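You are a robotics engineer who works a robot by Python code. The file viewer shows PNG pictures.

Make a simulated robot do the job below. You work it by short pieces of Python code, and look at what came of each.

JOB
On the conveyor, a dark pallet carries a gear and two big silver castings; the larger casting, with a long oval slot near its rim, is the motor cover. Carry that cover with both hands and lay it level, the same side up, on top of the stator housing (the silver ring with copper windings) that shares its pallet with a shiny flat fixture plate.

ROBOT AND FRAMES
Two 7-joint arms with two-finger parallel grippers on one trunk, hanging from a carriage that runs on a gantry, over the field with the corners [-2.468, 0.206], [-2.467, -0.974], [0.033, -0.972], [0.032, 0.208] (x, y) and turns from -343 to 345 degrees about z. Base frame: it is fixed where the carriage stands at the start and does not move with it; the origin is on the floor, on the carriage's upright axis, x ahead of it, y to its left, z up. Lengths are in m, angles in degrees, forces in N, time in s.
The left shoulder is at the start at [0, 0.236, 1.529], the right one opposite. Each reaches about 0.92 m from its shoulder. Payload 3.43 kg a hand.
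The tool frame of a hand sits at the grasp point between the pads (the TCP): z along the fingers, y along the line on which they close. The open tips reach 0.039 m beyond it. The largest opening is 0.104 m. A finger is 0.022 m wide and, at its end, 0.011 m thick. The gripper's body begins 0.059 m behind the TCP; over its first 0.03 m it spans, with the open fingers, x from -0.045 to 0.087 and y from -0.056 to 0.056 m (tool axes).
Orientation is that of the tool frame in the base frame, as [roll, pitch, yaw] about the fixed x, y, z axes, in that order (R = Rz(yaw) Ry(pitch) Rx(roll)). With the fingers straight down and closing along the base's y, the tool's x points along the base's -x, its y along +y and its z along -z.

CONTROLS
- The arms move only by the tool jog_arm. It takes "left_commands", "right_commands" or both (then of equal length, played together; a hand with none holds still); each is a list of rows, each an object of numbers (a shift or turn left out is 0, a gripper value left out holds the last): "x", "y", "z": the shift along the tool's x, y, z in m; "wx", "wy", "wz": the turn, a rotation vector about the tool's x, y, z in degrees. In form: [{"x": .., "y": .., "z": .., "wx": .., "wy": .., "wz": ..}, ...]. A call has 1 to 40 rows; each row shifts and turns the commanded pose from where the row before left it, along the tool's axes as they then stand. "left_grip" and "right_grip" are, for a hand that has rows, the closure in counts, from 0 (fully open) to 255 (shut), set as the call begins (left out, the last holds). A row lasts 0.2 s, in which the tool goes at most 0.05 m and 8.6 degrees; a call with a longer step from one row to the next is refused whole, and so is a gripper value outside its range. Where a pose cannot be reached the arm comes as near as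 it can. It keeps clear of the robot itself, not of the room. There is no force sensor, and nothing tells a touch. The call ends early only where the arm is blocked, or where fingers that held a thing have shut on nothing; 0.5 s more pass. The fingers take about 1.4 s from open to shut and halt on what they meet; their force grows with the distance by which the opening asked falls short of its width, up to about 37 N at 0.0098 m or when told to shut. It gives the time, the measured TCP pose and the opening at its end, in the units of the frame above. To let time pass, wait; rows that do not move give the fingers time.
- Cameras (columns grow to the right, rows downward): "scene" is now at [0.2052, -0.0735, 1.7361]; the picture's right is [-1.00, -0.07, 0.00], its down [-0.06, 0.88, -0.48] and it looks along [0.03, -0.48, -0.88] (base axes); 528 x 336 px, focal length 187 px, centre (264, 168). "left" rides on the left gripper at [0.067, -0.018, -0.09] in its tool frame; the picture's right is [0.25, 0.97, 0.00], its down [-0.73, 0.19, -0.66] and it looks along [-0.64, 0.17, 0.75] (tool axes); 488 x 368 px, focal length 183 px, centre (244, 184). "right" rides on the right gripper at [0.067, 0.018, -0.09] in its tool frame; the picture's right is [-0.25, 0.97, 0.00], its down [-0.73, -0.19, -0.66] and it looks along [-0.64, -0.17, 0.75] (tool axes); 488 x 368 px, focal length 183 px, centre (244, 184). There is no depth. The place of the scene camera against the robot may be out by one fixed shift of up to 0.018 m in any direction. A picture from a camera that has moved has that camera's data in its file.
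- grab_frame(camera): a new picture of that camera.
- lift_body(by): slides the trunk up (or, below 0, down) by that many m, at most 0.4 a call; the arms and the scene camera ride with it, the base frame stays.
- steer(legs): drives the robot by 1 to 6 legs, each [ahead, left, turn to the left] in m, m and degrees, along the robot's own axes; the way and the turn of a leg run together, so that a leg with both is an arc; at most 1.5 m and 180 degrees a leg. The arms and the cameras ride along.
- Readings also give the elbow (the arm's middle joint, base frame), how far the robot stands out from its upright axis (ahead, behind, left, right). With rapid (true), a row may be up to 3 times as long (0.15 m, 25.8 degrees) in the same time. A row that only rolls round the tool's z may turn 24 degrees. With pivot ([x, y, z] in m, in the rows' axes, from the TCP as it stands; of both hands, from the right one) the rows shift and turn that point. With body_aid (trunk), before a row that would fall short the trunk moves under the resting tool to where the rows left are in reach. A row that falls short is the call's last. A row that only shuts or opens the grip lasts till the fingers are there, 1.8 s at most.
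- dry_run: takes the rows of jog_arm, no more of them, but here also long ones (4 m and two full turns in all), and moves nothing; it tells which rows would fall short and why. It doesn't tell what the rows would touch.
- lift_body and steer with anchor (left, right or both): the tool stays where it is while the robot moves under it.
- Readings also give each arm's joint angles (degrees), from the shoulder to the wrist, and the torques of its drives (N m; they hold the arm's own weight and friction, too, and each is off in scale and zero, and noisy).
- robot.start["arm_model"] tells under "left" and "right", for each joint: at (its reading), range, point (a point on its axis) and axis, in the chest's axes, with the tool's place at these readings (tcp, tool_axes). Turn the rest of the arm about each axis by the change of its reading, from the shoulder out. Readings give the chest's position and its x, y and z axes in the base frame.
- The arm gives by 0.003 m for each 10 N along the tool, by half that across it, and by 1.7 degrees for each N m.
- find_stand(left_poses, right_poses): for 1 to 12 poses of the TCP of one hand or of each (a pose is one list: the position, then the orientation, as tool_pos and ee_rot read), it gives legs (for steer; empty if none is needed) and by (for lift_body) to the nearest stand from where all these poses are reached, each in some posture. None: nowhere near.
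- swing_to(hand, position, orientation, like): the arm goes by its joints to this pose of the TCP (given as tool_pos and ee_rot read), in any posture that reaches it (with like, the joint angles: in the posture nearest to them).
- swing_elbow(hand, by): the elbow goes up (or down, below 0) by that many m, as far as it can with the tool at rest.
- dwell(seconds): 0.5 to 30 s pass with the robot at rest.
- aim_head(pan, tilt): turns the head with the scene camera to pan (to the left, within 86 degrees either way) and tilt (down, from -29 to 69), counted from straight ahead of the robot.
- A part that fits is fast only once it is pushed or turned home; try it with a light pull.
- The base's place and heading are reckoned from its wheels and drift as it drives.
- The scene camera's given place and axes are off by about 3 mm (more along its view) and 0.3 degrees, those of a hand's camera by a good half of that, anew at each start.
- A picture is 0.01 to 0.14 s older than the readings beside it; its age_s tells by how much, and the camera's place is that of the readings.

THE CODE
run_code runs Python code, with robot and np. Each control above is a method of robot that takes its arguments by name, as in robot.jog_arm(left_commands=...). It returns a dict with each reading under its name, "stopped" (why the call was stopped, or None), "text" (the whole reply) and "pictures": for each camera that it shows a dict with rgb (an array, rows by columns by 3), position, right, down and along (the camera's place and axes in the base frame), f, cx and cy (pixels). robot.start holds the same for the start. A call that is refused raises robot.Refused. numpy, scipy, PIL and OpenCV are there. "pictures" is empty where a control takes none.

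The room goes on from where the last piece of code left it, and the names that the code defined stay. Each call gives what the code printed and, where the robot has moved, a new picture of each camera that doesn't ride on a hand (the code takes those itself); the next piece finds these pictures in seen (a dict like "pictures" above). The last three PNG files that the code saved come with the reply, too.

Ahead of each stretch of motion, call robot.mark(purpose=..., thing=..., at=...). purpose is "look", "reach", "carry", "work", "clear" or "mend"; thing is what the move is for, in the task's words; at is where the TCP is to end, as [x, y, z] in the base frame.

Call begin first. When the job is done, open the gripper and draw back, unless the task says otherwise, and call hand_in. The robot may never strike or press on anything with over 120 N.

Request:
begin()

```text
The code runs in /workdir/runs/start0.
clock: 0.0
left_tool_pos: [0.4007, 0.3374, 1.1725]
left_ee_rot: [179.9, 0.0, 179.9]
left_finger_gap: 0.1041
left_joint angles: [14.3, -24.7, 58.1, 80.5, 117.3, 151.1, 102.9]
left_joint torques: [-0.44, 7.05, 10.99, 9.11, -0.05, 0.09, -0.02]
left_elbow: [0.0524, 0.2478, 1.2705]
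right_tool_pos: [0.3714, -0.5629, 1.1725]
right_ee_rot: [-180.0, 0.0, -179.9]
right_finger_gap: 0.1039
right_joint angles: [41.5, 14.9, 10.4, 92.8, 105.8, 163.9, 64.4]
right_joint torques: [-1.07, 14.53, 14.65, 7.61, -0.17, 0.15, 0.24]
right_elbow: [0.1075, -0.3309, 1.2415]
trunk travel left (down, up): [-0.542, 0.098]
robot x, y, heading: [0.0001, -0.0002, 0.3]
stands out: [0.455, 0.148, 0.404, 0.629]
chest position: [-0.0003, 0.0, 1.5298]
chest axes: [[1.0, 0.0, 0.0], [0.0, 1.0, 0.0], [0.0, 0.0, 1.0]]
head pan, tilt: [-85.9, 61.4]
at 0 s; pictures: scene
```

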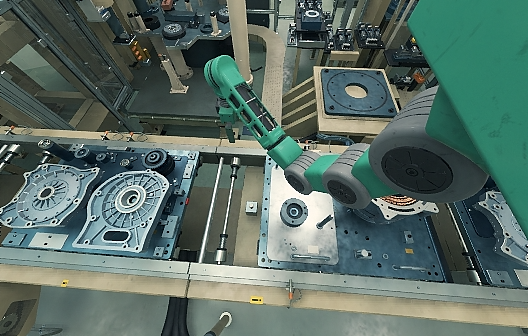

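```python
import cv2, json
from PIL import Image
print({k:v for k,v in robot.start.items() if k not in('pictures','text')})
def save(p,name,s=2,crop=None):
    im=p['rgb'] if isinstance(p,dict) else p
    if crop: im=im[crop[1]:crop[3],crop[0]:crop[2]]
    Image.fromarray(im).resize((int(im.shape[1]*s),int(im.shape[0]*s)),Image.LANCZOS).save(name)
P0={}
for c in ['scene','left','right']:
    r=robot.grab_frame(camera=c); p=r['pictures'][c]; P0[c]=p
    print(c,{k:v for k,v in p.items() if k!='rgb'})
    save(p,c+'.png',3)
```

```text
{'stopped': None, 'clock': 0.0, 'left_tool_pos': [0.4007, 0.3374, 1.1725], 'left_ee_rot': [179.9, 0.0, 179.9], 'left_finger_gap': 0.1041, 'left_joint angles': [14.3, -24.7, 58.1, 80.5, 117.3, 151.1, 102.9], 'left_joint torques': [-0.44, 7.05, 10.99, 9.11, -0.05, 0.09, -0.02], 'left_elbow': [0.0524, 0.2478, 1.2705], 'right_tool_pos': [0.3714, -0.5629, 1.1725], 'right_ee_rot': [-180.0, 0.0, -179.9], 'right_finger_gap': 0.1039, 'right_joint angles': [41.5, 14.9, 10.4, 92.8, 105.8, 163.9, 64.4], 'right_joint torques': [-1.07, 14.53, 14.65, 7.61, -0.17, 0.15, 0.24], 'right_elbow': [0.1075, -0.3309, 1.2415], 'trunk travel left (down, up)': [-0.542, 0.098], 'robot x, y, heading': [0.0001, -0.0002, 0.3], 'stands out': [0.455, 0.148, 0.404, 0.629], 'chest position': [-0.0003, 0.0, 1.5298], 'chest axes': [[1.0, 0.0, 0.0], [0.0, 1.0, 0.0], [0.0, 0.0, 1.0]], 'head pan, tilt': [-85.9, 61.4], 'arm_model': {'left': {'at': [14.32, -24.7, 58.14, 80.53, 117.27, 151.08, 102.95], 'range': [[-107.0, 107.0], [-66.0, 124.0], [-26.0, 95.0], [2.0, 147.0], [-164.0, 164.0], [-164.0, 164.0], [-172.0, 172.0]], 'point': [[0.0, 0.2359, 0.1028], [0.0, 0.2359, 0.0], [-0.0655, 0.2192, -0.1469], [0.0512, 0.249, -0.2611], [0.1727, 0.28, -0.2465], [0.3994, 0.3379, -0.1424], [0.3994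, 0.3379, -0.2124]], 'axis': [[0.0, 0.0, 1.0], [0.2474, -0.9689, 0.0], [0.2474, -0.9689, 0.0], [0.2474, -0.9689, 0.0], [-0.8854, -0.2261, -0.4062], [-0.8439, 0.194, 0.5001], [-0.0001, -0.0001, 1.0]], 'slides': [False, False, False, False, False, False, False], 'tcp': [0.3994, 0.3379, -0.3569], 'tool_axes': [[-1.0, -0.0001, 0.0], [-0.0001, 1.0, 0.0001], [0.0001, 0.0001, -1.0]]}, 'right': {'at': [41.46, 14.88, 10.39, 92.82, 105.84, 163.87, 64.38], 'range': [[-107.0, 107.0], [-66.0, 124.0], [-26.0, 95.0], [2.0, 147.0], [-164.0, 164.0], [-164.0, 164.0], [-172.0, 172.0]], 'point': [[0.0, -0.2359, 0.1028], [0.0, -0.2359, 0.0], [0.0311, -0.2634, -0.1563], [0.1083, -0.3316, -0.2865], [0.2012, -0.4136, -0.2629], [0.3705, -0.5632, -0.1423], [0.3706, -0.5632, -0.2123]], 'axis': [[0.0, 0.0, -1.0], [-0.6621, -0.7494, 0.0], [-0.6621, -0.7494, 0.0], [-0.6621, -0.7494, 0.0], [0.6612, -0.5842, 0.4707], [0.7811, -0.3746, -0.4996], [0.0007, -0.0002, -1.0]], 'slides': [False, False, False, False, False, False, False], 'tcp': [0.3707, -0.5633, -0.3568], 'tool_axes': [[-1.0, 0.0002, -0.0007], [0.0002, 1.0, -0.0002], [0.0007, -0.0002, -1.0]]}}}
scene {'position': array([ 0.2052, -0.0735,  1.7361]), 'right': array([-0.9975, -0.0707,  0.    ]), 'down': array([-0.0621,  0.8759, -0.4785]), 'along': array([ 0.0338, -0.4773, -0.8781]), 'f': 187.4, 'cx': 264.0, 'cy': 168.0, 'age_s': 0.067}
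left {'position': array([0.3319, 0.3201, 1.2624]), 'right': array([-2.536e-01,  9.673e-01, -2.000e-04]), 'down': array([0.7304, 0.1917, 0.6556]), 'along': array([ 0.6342,  0.166 , -0.7551]), 'f': 182.6, 'cx': 244.0, 'cy': 184.0, 'age_s': 0.076}
right {'position': array([ 0.3039, -0.5459,  1.2619]), 'right': array([ 0.2528,  0.9675, -0.0014]), 'down': array([ 0.7294, -0.1896,  0.6573]), 'along': array([ 0.6356, -0.1672, -0.7536]), 'f': 182.6, 'cx': 244.0, 'cy': 184.0, 'age_s': 0.075}
at 0 s; pictures: scene.png, left.png, right.png
```

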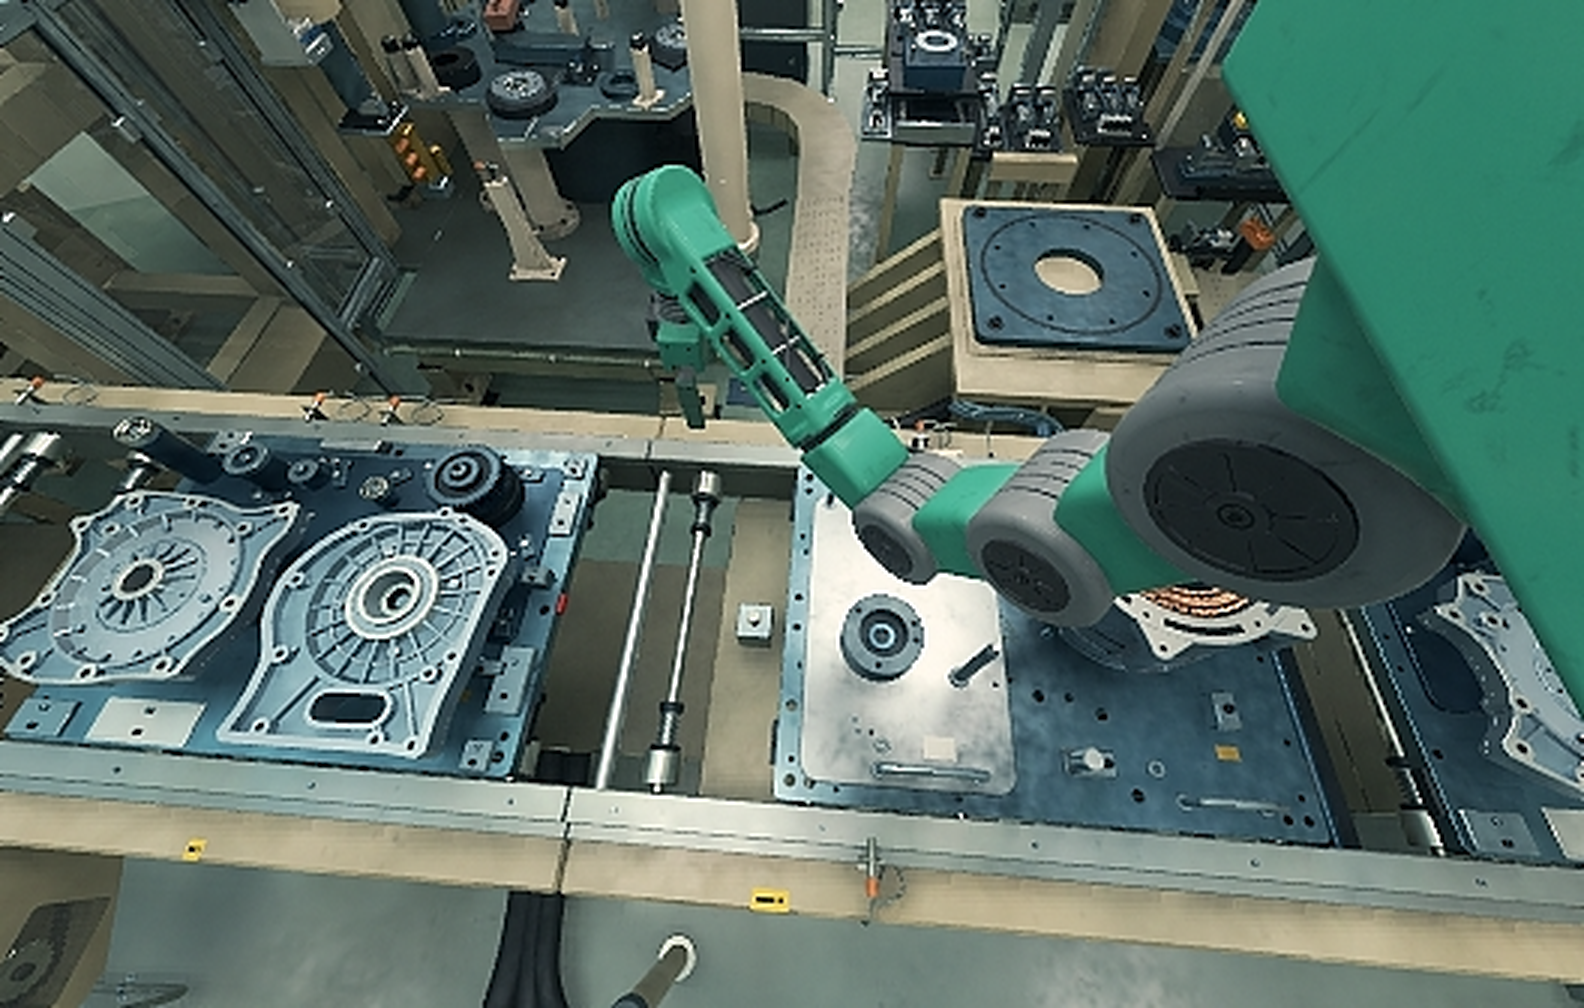

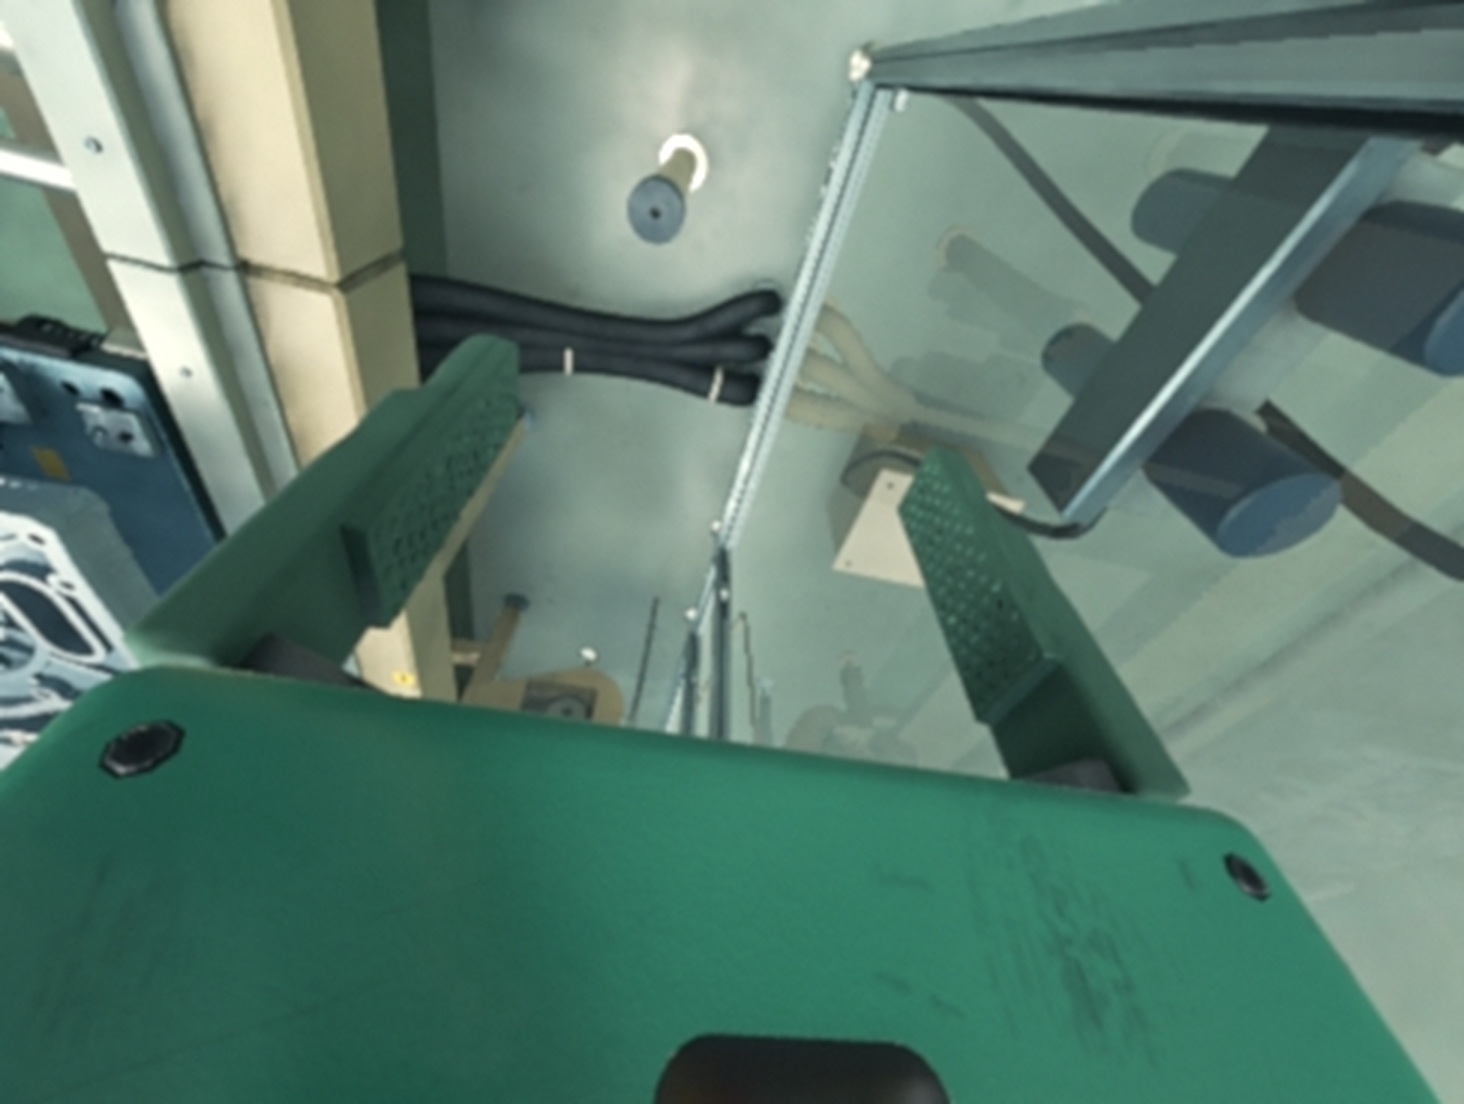

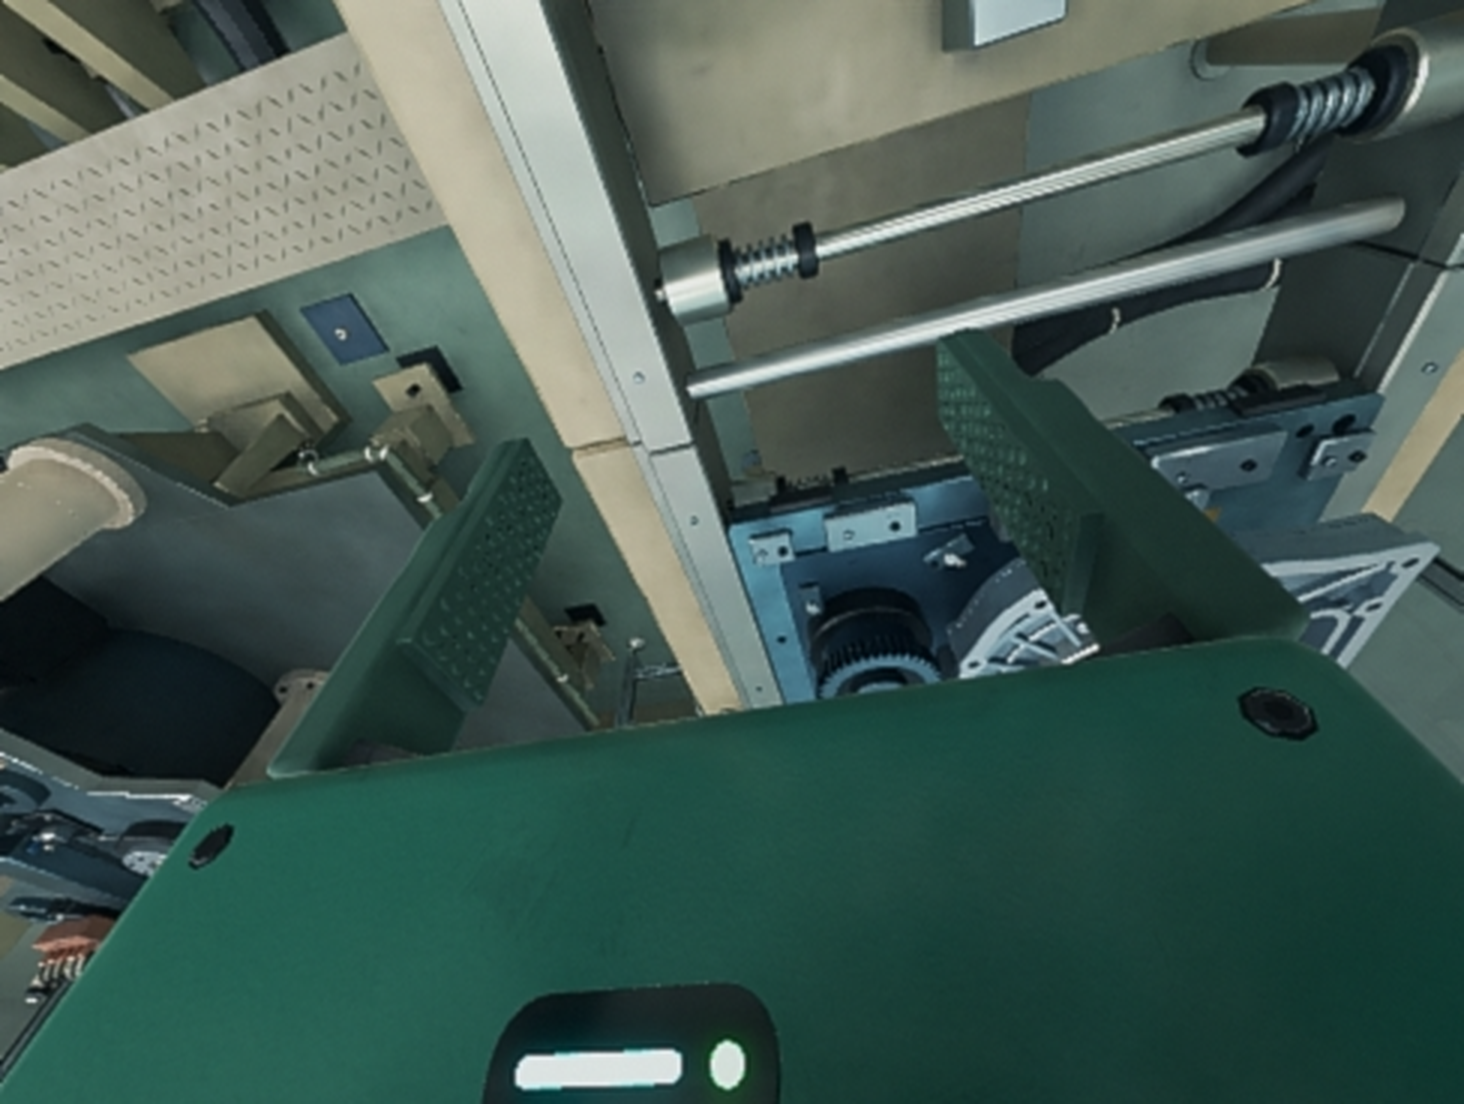

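```python
def ray(p,u,v):
    d=np.array(p['along'])+(u-p['cx'])/p['f']*np.array(p['right'])+(v-p['cy'])/p['f']*np.array(p['down'])
    return np.array(p['position']),d/np.linalg.norm(d)
def onz(p,u,v,z):
    o,d=ray(p,u,v); return o+d*(z-o[2])/d[2]
def proj(p,X):
    X=np.atleast_2d(X)-p['position']
    z=X@p['along']
    return np.stack([p['cx']+p['f']*(X@p['right'])/z,p['cy']+p['f']*(X@p['down'])/z],1)
def tri(obs):
    A=np.zeros((3,3));b=np.zeros(3)
    for p,u,v in obs:
        o,d=ray(p,u,v);M=np.eye(3)-np.outer(d,d);A+=M;b+=M@o
    X=np.linalg.solve(A,b)
    return X,[np.round(proj(p,X)[0]-[u,v],1) for p,u,v in obs]
np.set_printoptions(precision=4,suppress=True)
S,L,R=P0['scene'],P0['left'],P0['right']
print('rail joint far',tri([(S,655/3,440/3),(R,640/3,448/3)]))
print('rail joint near',tri([(S,560/3,890/3),(L,340/3,287/3)]))
print('pallet corner far',tri([(S,598/3,455/3),(R,730/3,525/3)]))
print('pallet corner near',tri([(S,510/3,778/3),(R,1383/3,395/3),(L,140/3,372/3)]))
print('cover corner',tri([(S,420/3,752/3),(R,1436/3,545/3)]))
for n,(u,v) in dict(cover=(390,598),stator=(1200,600),nxt=(1500,680)).items():
    for z in (0.8,0.9,1.0): print(n,onz(S,u/3,v/3,z))
save(S,'a.png',6,(0,120,220,290)); save(S,'b.png',6,(320,150,528,310))
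```

```text
rail joint far (array([ 0.5172, -0.6841,  0.842 ]), [array([-0.5, -0.5]), array([ 0.2, -1.5])])
rail joint near (array([0.5282, 0.0478, 0.7901]), [array([-1.8,  0.2]), array([-0.5, -3.2])])
pallet corner far (array([ 0.6067, -0.6272,  0.8627]), [array([-0.1, -0.2]), array([ 0.1, -0.4])])
pallet corner near (array([ 0.6188, -0.0869,  0.843 ]), [array([-1.9, -0.5]), array([ 1.1, -2.8]), array([-0.2, -0.7])])
cover corner (array([ 0.6889, -0.1063,  0.9499]), [array([-0.6, -0.3]), array([ 0.4, -1.1])])
cover [ 0.925  -0.3474  0.8   ]
cover [ 0.8481 -0.3181  0.9   ]
cover [ 0.7712 -0.2888  1.    ]
stator [-0.4782 -0.4432  0.8   ]
stator [-0.4052 -0.4037  0.9   ]
stator [-0.3322 -0.3642  1.    ]
nxt [-0.9257 -0.3395  0.8   ]
nxt [-0.8049 -0.3111  0.9   ]
nxt [-0.6841 -0.2827  1.    ]
at 0 s; pictures: a.png, b.png
```

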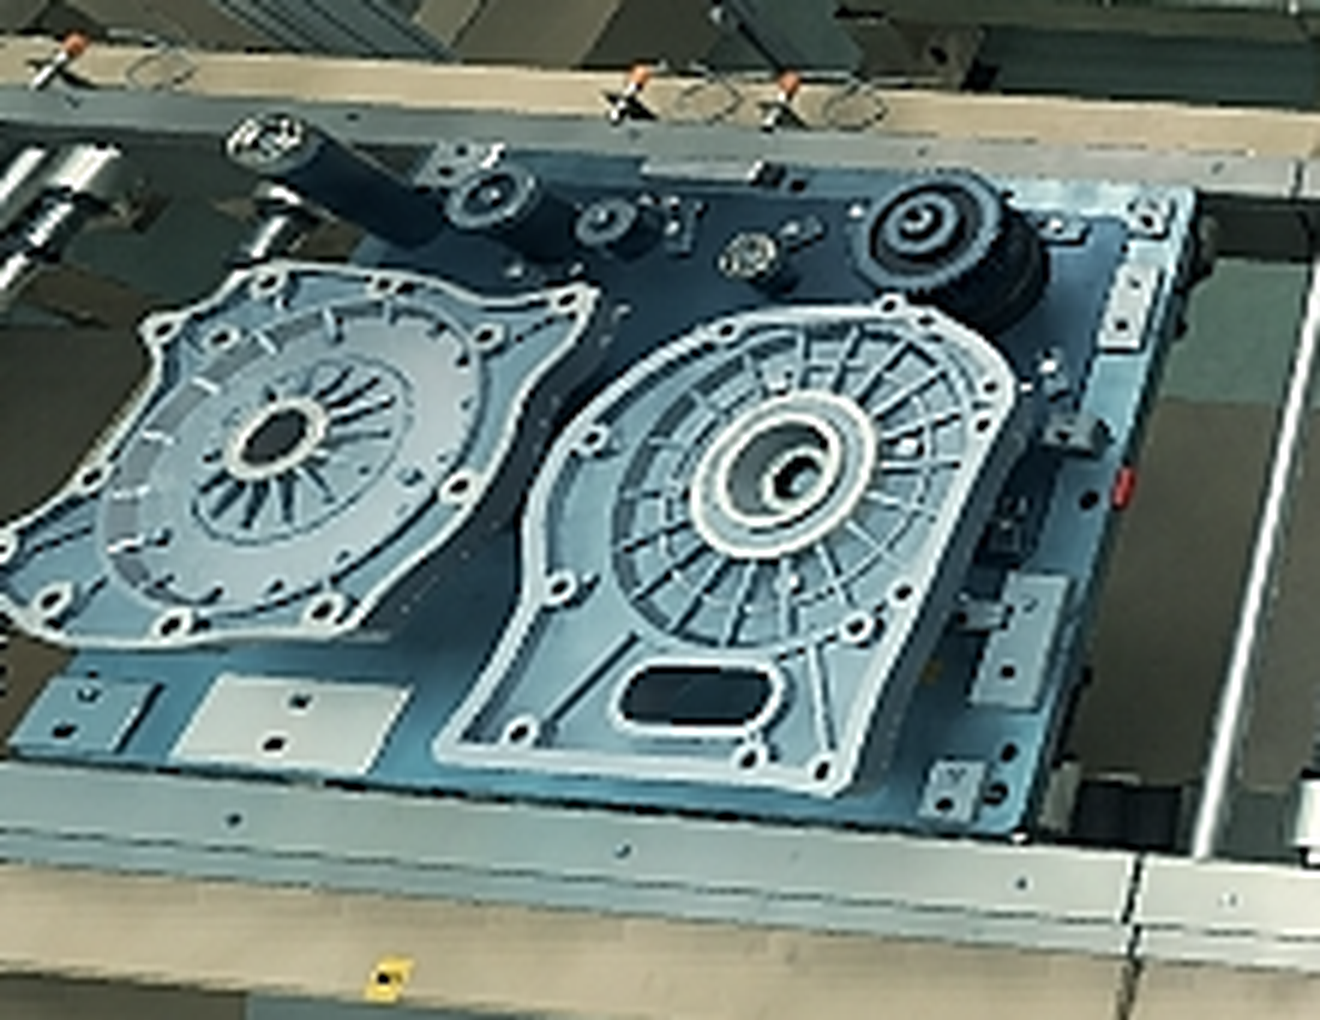

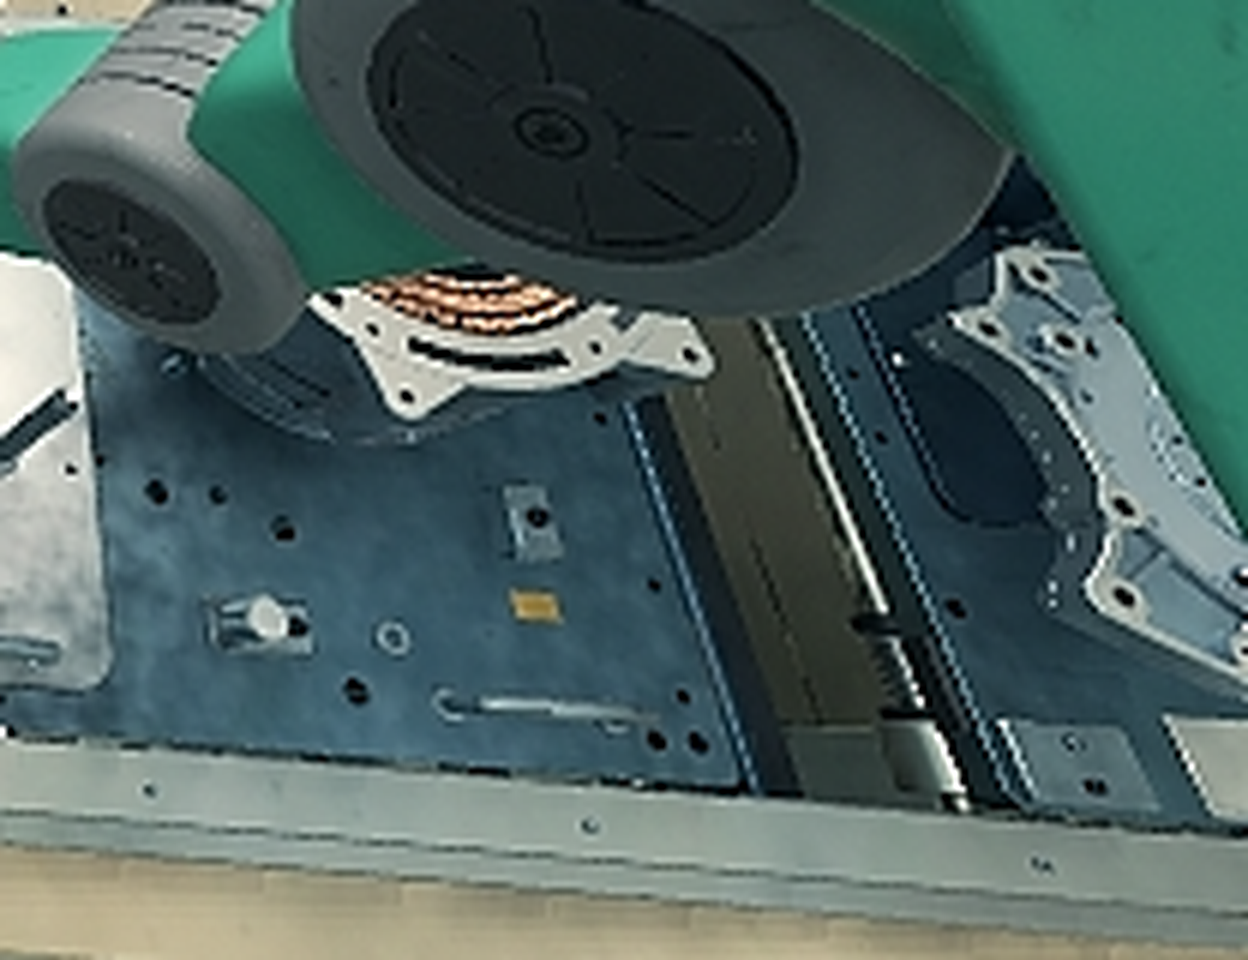

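```python
def leg_to(cur,x,y,h):
    th=np.radians(h-cur[2]); c,s=np.cos(np.radians(cur[2])),np.sin(np.radians(cur[2]))
    d=np.array([[c,s],[-s,c]])@np.array([x-cur[0],y-cur[1]])
    if abs(th)>1e-4:
        V=np.array([[np.sin(th),-(1-np.cos(th))],[1-np.cos(th),np.sin(th)]])/th
        d=np.linalg.solve(V,d)
    return [float(d[0]),float(d[1]),float(np.degrees(th))]
def show(r): print(r['text'])
robot.mark(purpose='look',thing='pallets on the conveyor',at=[-0.91,-0.27,1.17])
r=robot.steer(legs=[leg_to(robot.start['robot x, y, heading'],-0.35,0.10,-90)]); show(r)
r=robot.aim_head(pan=0,tilt=60); show(r)
P1={}
for c in ['scene','left','right']:
    p=robot.grab_frame(camera=c)['pictures'][c]; P1[c]=p
    print(c,{k:v for k,v in p.items() if k!='rgb'})
    save(p,c+'.png',3)
```

```text
clock: 4.2
left_tool_pos: [0.0013, -0.2864, 1.1725]
left_ee_rot: [180.0, 0.0, 93.2]
left_finger_gap: 0.1041
left_joint angles: [14.3, -24.7, 58.1, 80.5, 117.3, 151.1, 103.0]
left_joint torques: [-0.29, 7.25, 11.0, 9.01, 0.05, 0.13, -0.04]
left_elbow: [-0.1046, 0.0548, 1.2666]
right_tool_pos: [-0.8996, -0.31, 1.1714]
right_ee_rot: [180.0, 0.0, 93.2]
right_finger_gap: 0.1039
right_joint angles: [41.5, 14.9, 10.4, 92.8, 105.9, 163.9, 64.4]
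right_joint torques: [-1.32, 14.87, 15.12, 7.47, -0.25, 0.14, 0.24]
right_elbow: [-0.6826, -0.0347, 1.2398]
trunk travel left (down, up): [-0.542, 0.098]
robot x, y, heading: [-0.3558, 0.0913, -87.0]
stands out: [0.455, 0.148, 0.404, 0.629]
chest position: [-0.3577, 0.0923, 1.5287]
chest axes: [[0.0563, -0.9984, 0.0], [0.9984, 0.0563, 0.0001], [-0.0001, 0.0, 1.0]]
head pan, tilt: [-85.9, 61.4]
cut short: leg 1
clock: 6.2
left_tool_pos: [0.0009, -0.2864, 1.1724]
left_ee_rot: [180.0, 0.0, 93.2]
left_finger_gap: 0.1041
left_joint angles: [14.3, -24.7, 58.1, 80.5, 117.3, 151.1, 103.0]
left_joint torques: [-0.71, 6.99, 10.88, 9.2, -0.05, 0.09, -0.05]
left_elbow: [-0.1046, 0.0548, 1.2666]
right_tool_pos: [-0.9, -0.3097, 1.1715]
right_ee_rot: [180.0, -0.1, 93.2]
right_finger_gap: 0.1039
right_joint angles: [41.5, 14.9, 10.4, 92.8, 105.8, 163.9, 64.4]
right_joint torques: [-1.0, 14.65, 14.85, 8.12, -0.13, 0.21, 0.27]
right_elbow: [-0.6826, -0.0347, 1.2398]
trunk travel left (down, up): [-0.542, 0.098]
robot x, y, heading: [-0.3559, 0.0914, -87.0]
stands out: [0.455, 0.148, 0.404, 0.629]
chest position: [-0.3579, 0.0924, 1.5287]
chest axes: [[0.056, -0.9984, 0.0], [0.9984, 0.056, 0.0], [0.0, 0.0, 1.0]]
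head pan, tilt: [0.0, 59.9]
scene {'position': array([-0.3429, -0.1829,  1.738 ]), 'right': array([-0.9985, -0.0556,  0.    ]), 'down': array([-0.0481,  0.8641, -0.5009]), 'along': array([ 0.0278, -0.5002, -0.8655]), 'f': 187.4, 'cx': 264.0, 'cy': 168.0, 'age_s': 0.074}
left {'position': array([-0.0198, -0.2209,  1.2625]), 'right': array([0.9516, 0.3075, 0.0012]), 'down': array([ 0.2311, -0.7178,  0.6567]), 'along': array([ 0.2028, -0.6247, -0.7541]), 'f': 182.6, 'cx': 244.0, 'cy': 184.0, 'age_s': 0.083}
right {'position': array([-0.8854, -0.2407,  1.2614]), 'right': array([ 0.9802, -0.1981,  0.0015]), 'down': array([-0.1501, -0.7379,  0.6581]), 'along': array([-0.1293, -0.6452, -0.753 ]), 'f': 182.6, 'cx': 244.0, 'cy': 184.0, 'age_s': 0.082}
at 6 s; pictures: scene, scene.png, left.png, right.png
```

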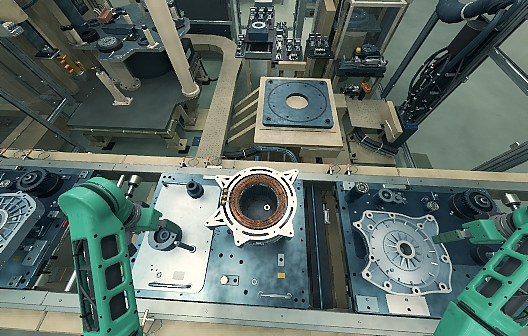

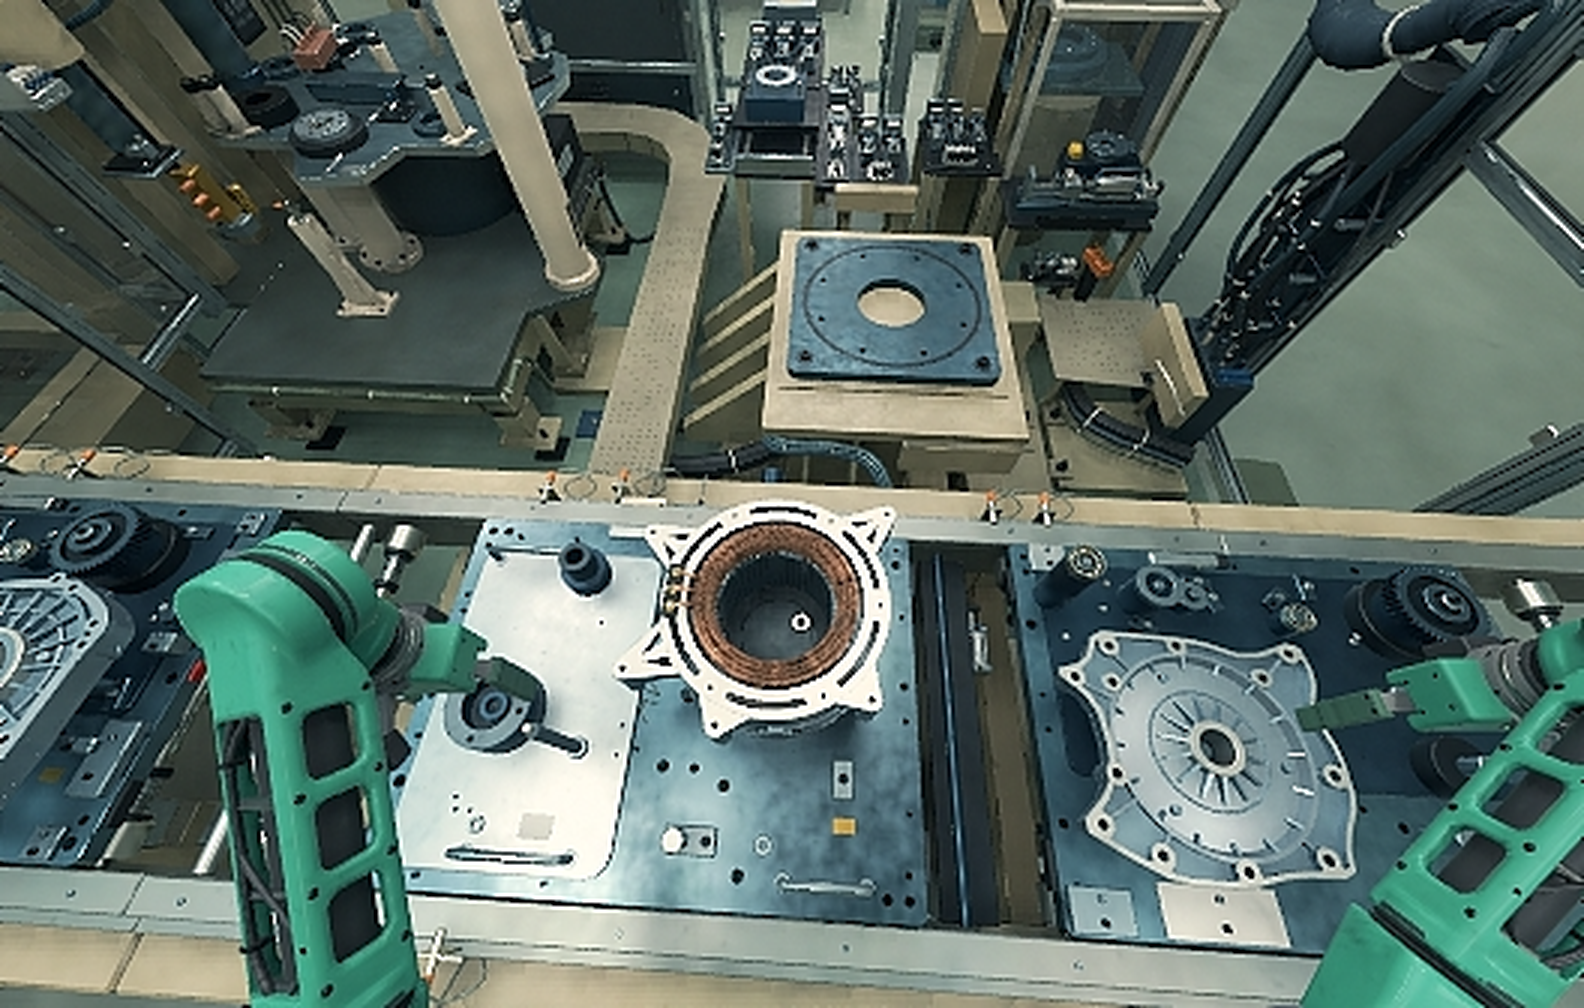

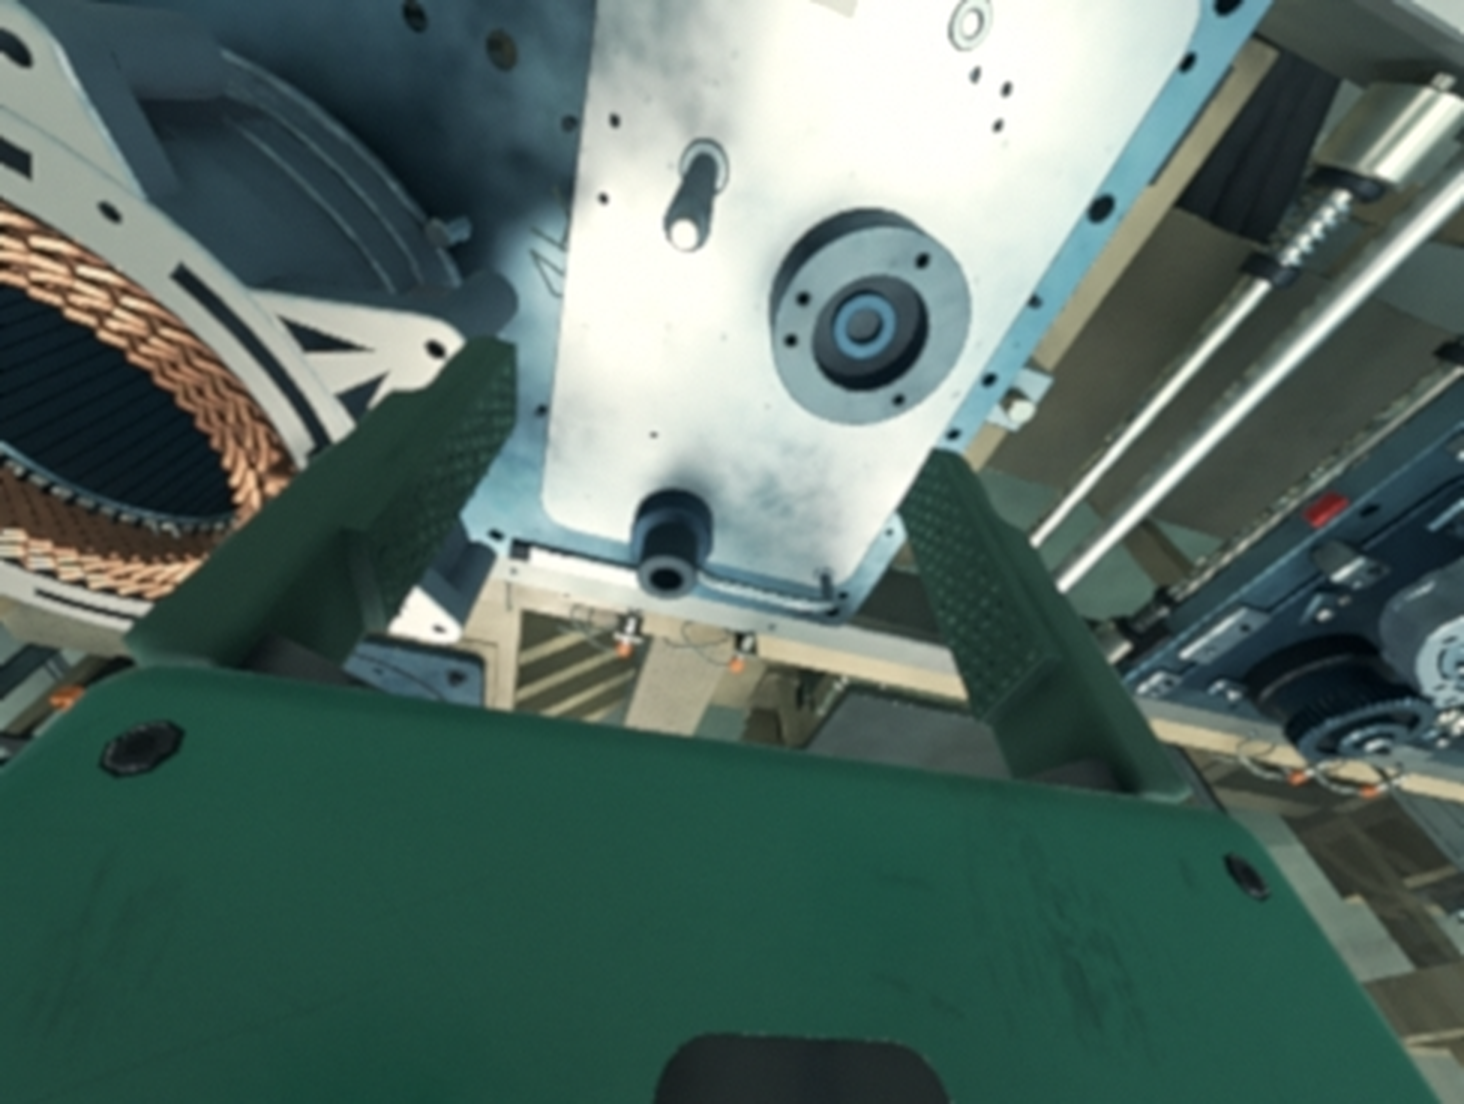

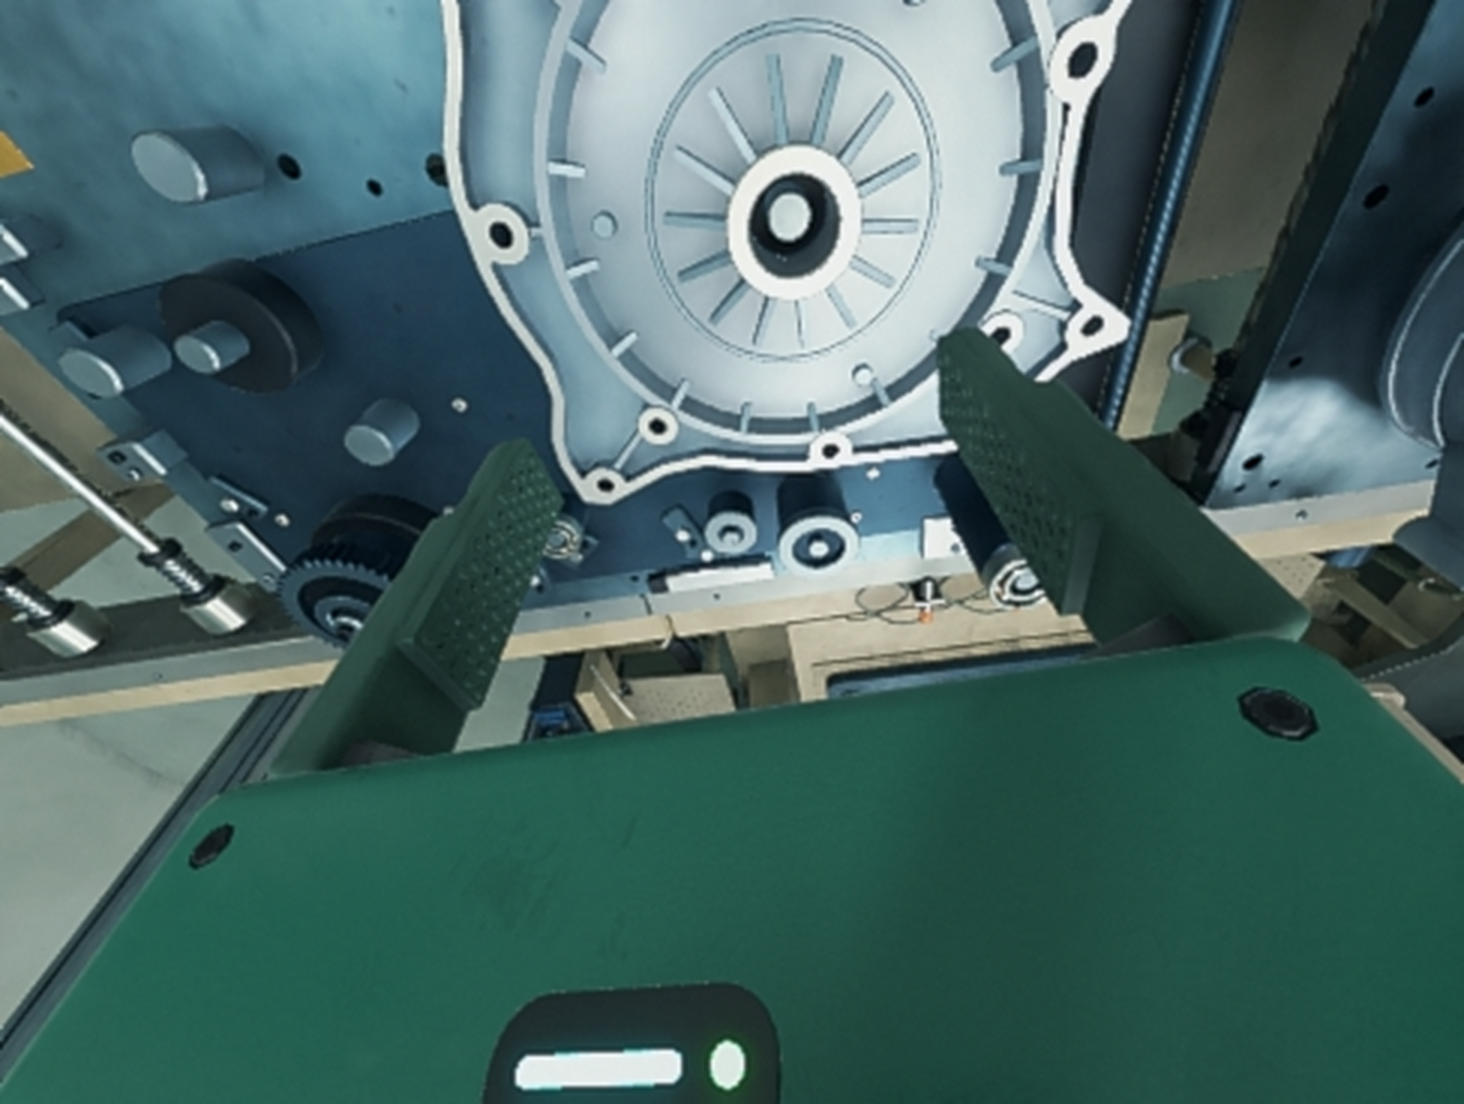

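```python
S1,L1,R1=P1['scene'],P1['left'],P1['right']
save(S1,'a.png',10,(195,155,315,255)); save(S,'b.png',12,(360,180,450,230))
from scipy.spatial.transform import Rotation as Rot
def tiltR(t,yaw=0):  # fingers down, leaning forward (+x) by t deg, closing along y
    return Rot.from_euler('z',yaw,degrees=True)*Rot.from_euler('y',-t,degrees=True)*Rot.from_euler('xyz',[180,0,180],degrees=True)
def eul(R): return [float(v) for v in R.as_euler('xyz',degrees=True)]
for t in (0,15,30,45,60):
    e=eul(tiltR(t))
    try:
        r=robot.find_stand(left_poses=[[0.79,-0.105,0.96]+e],right_poses=[[0.79,-0.45,0.96]+e]); print(t,tiltR(t).apply([0,0,1]),r['text'])
    except Exception as ex: print(t,ex)
```

```text
0 [ 0.  0. -1.] legs: None
by: None
15 [ 0.2588  0.     -0.9659] legs: None
by: None
30 [ 0.5    0.    -0.866] legs: [[0.3706, 0.3701, 0.0], [0.0, 0.0, 90.0]]
by: -0.4
45 [ 0.7071  0.     -0.7071] legs: [[0.3706, 0.3701, 0.0], [0.0, 0.0, 90.0]]
by: -0.4
60 [ 0.866  0.    -0.5  ] legs: [[0.3747, 0.3699, 0.0], [0.0, 0.0, 90.0]]
by: -0.4
at 6 s; pictures: scene, a.png, b.png
```

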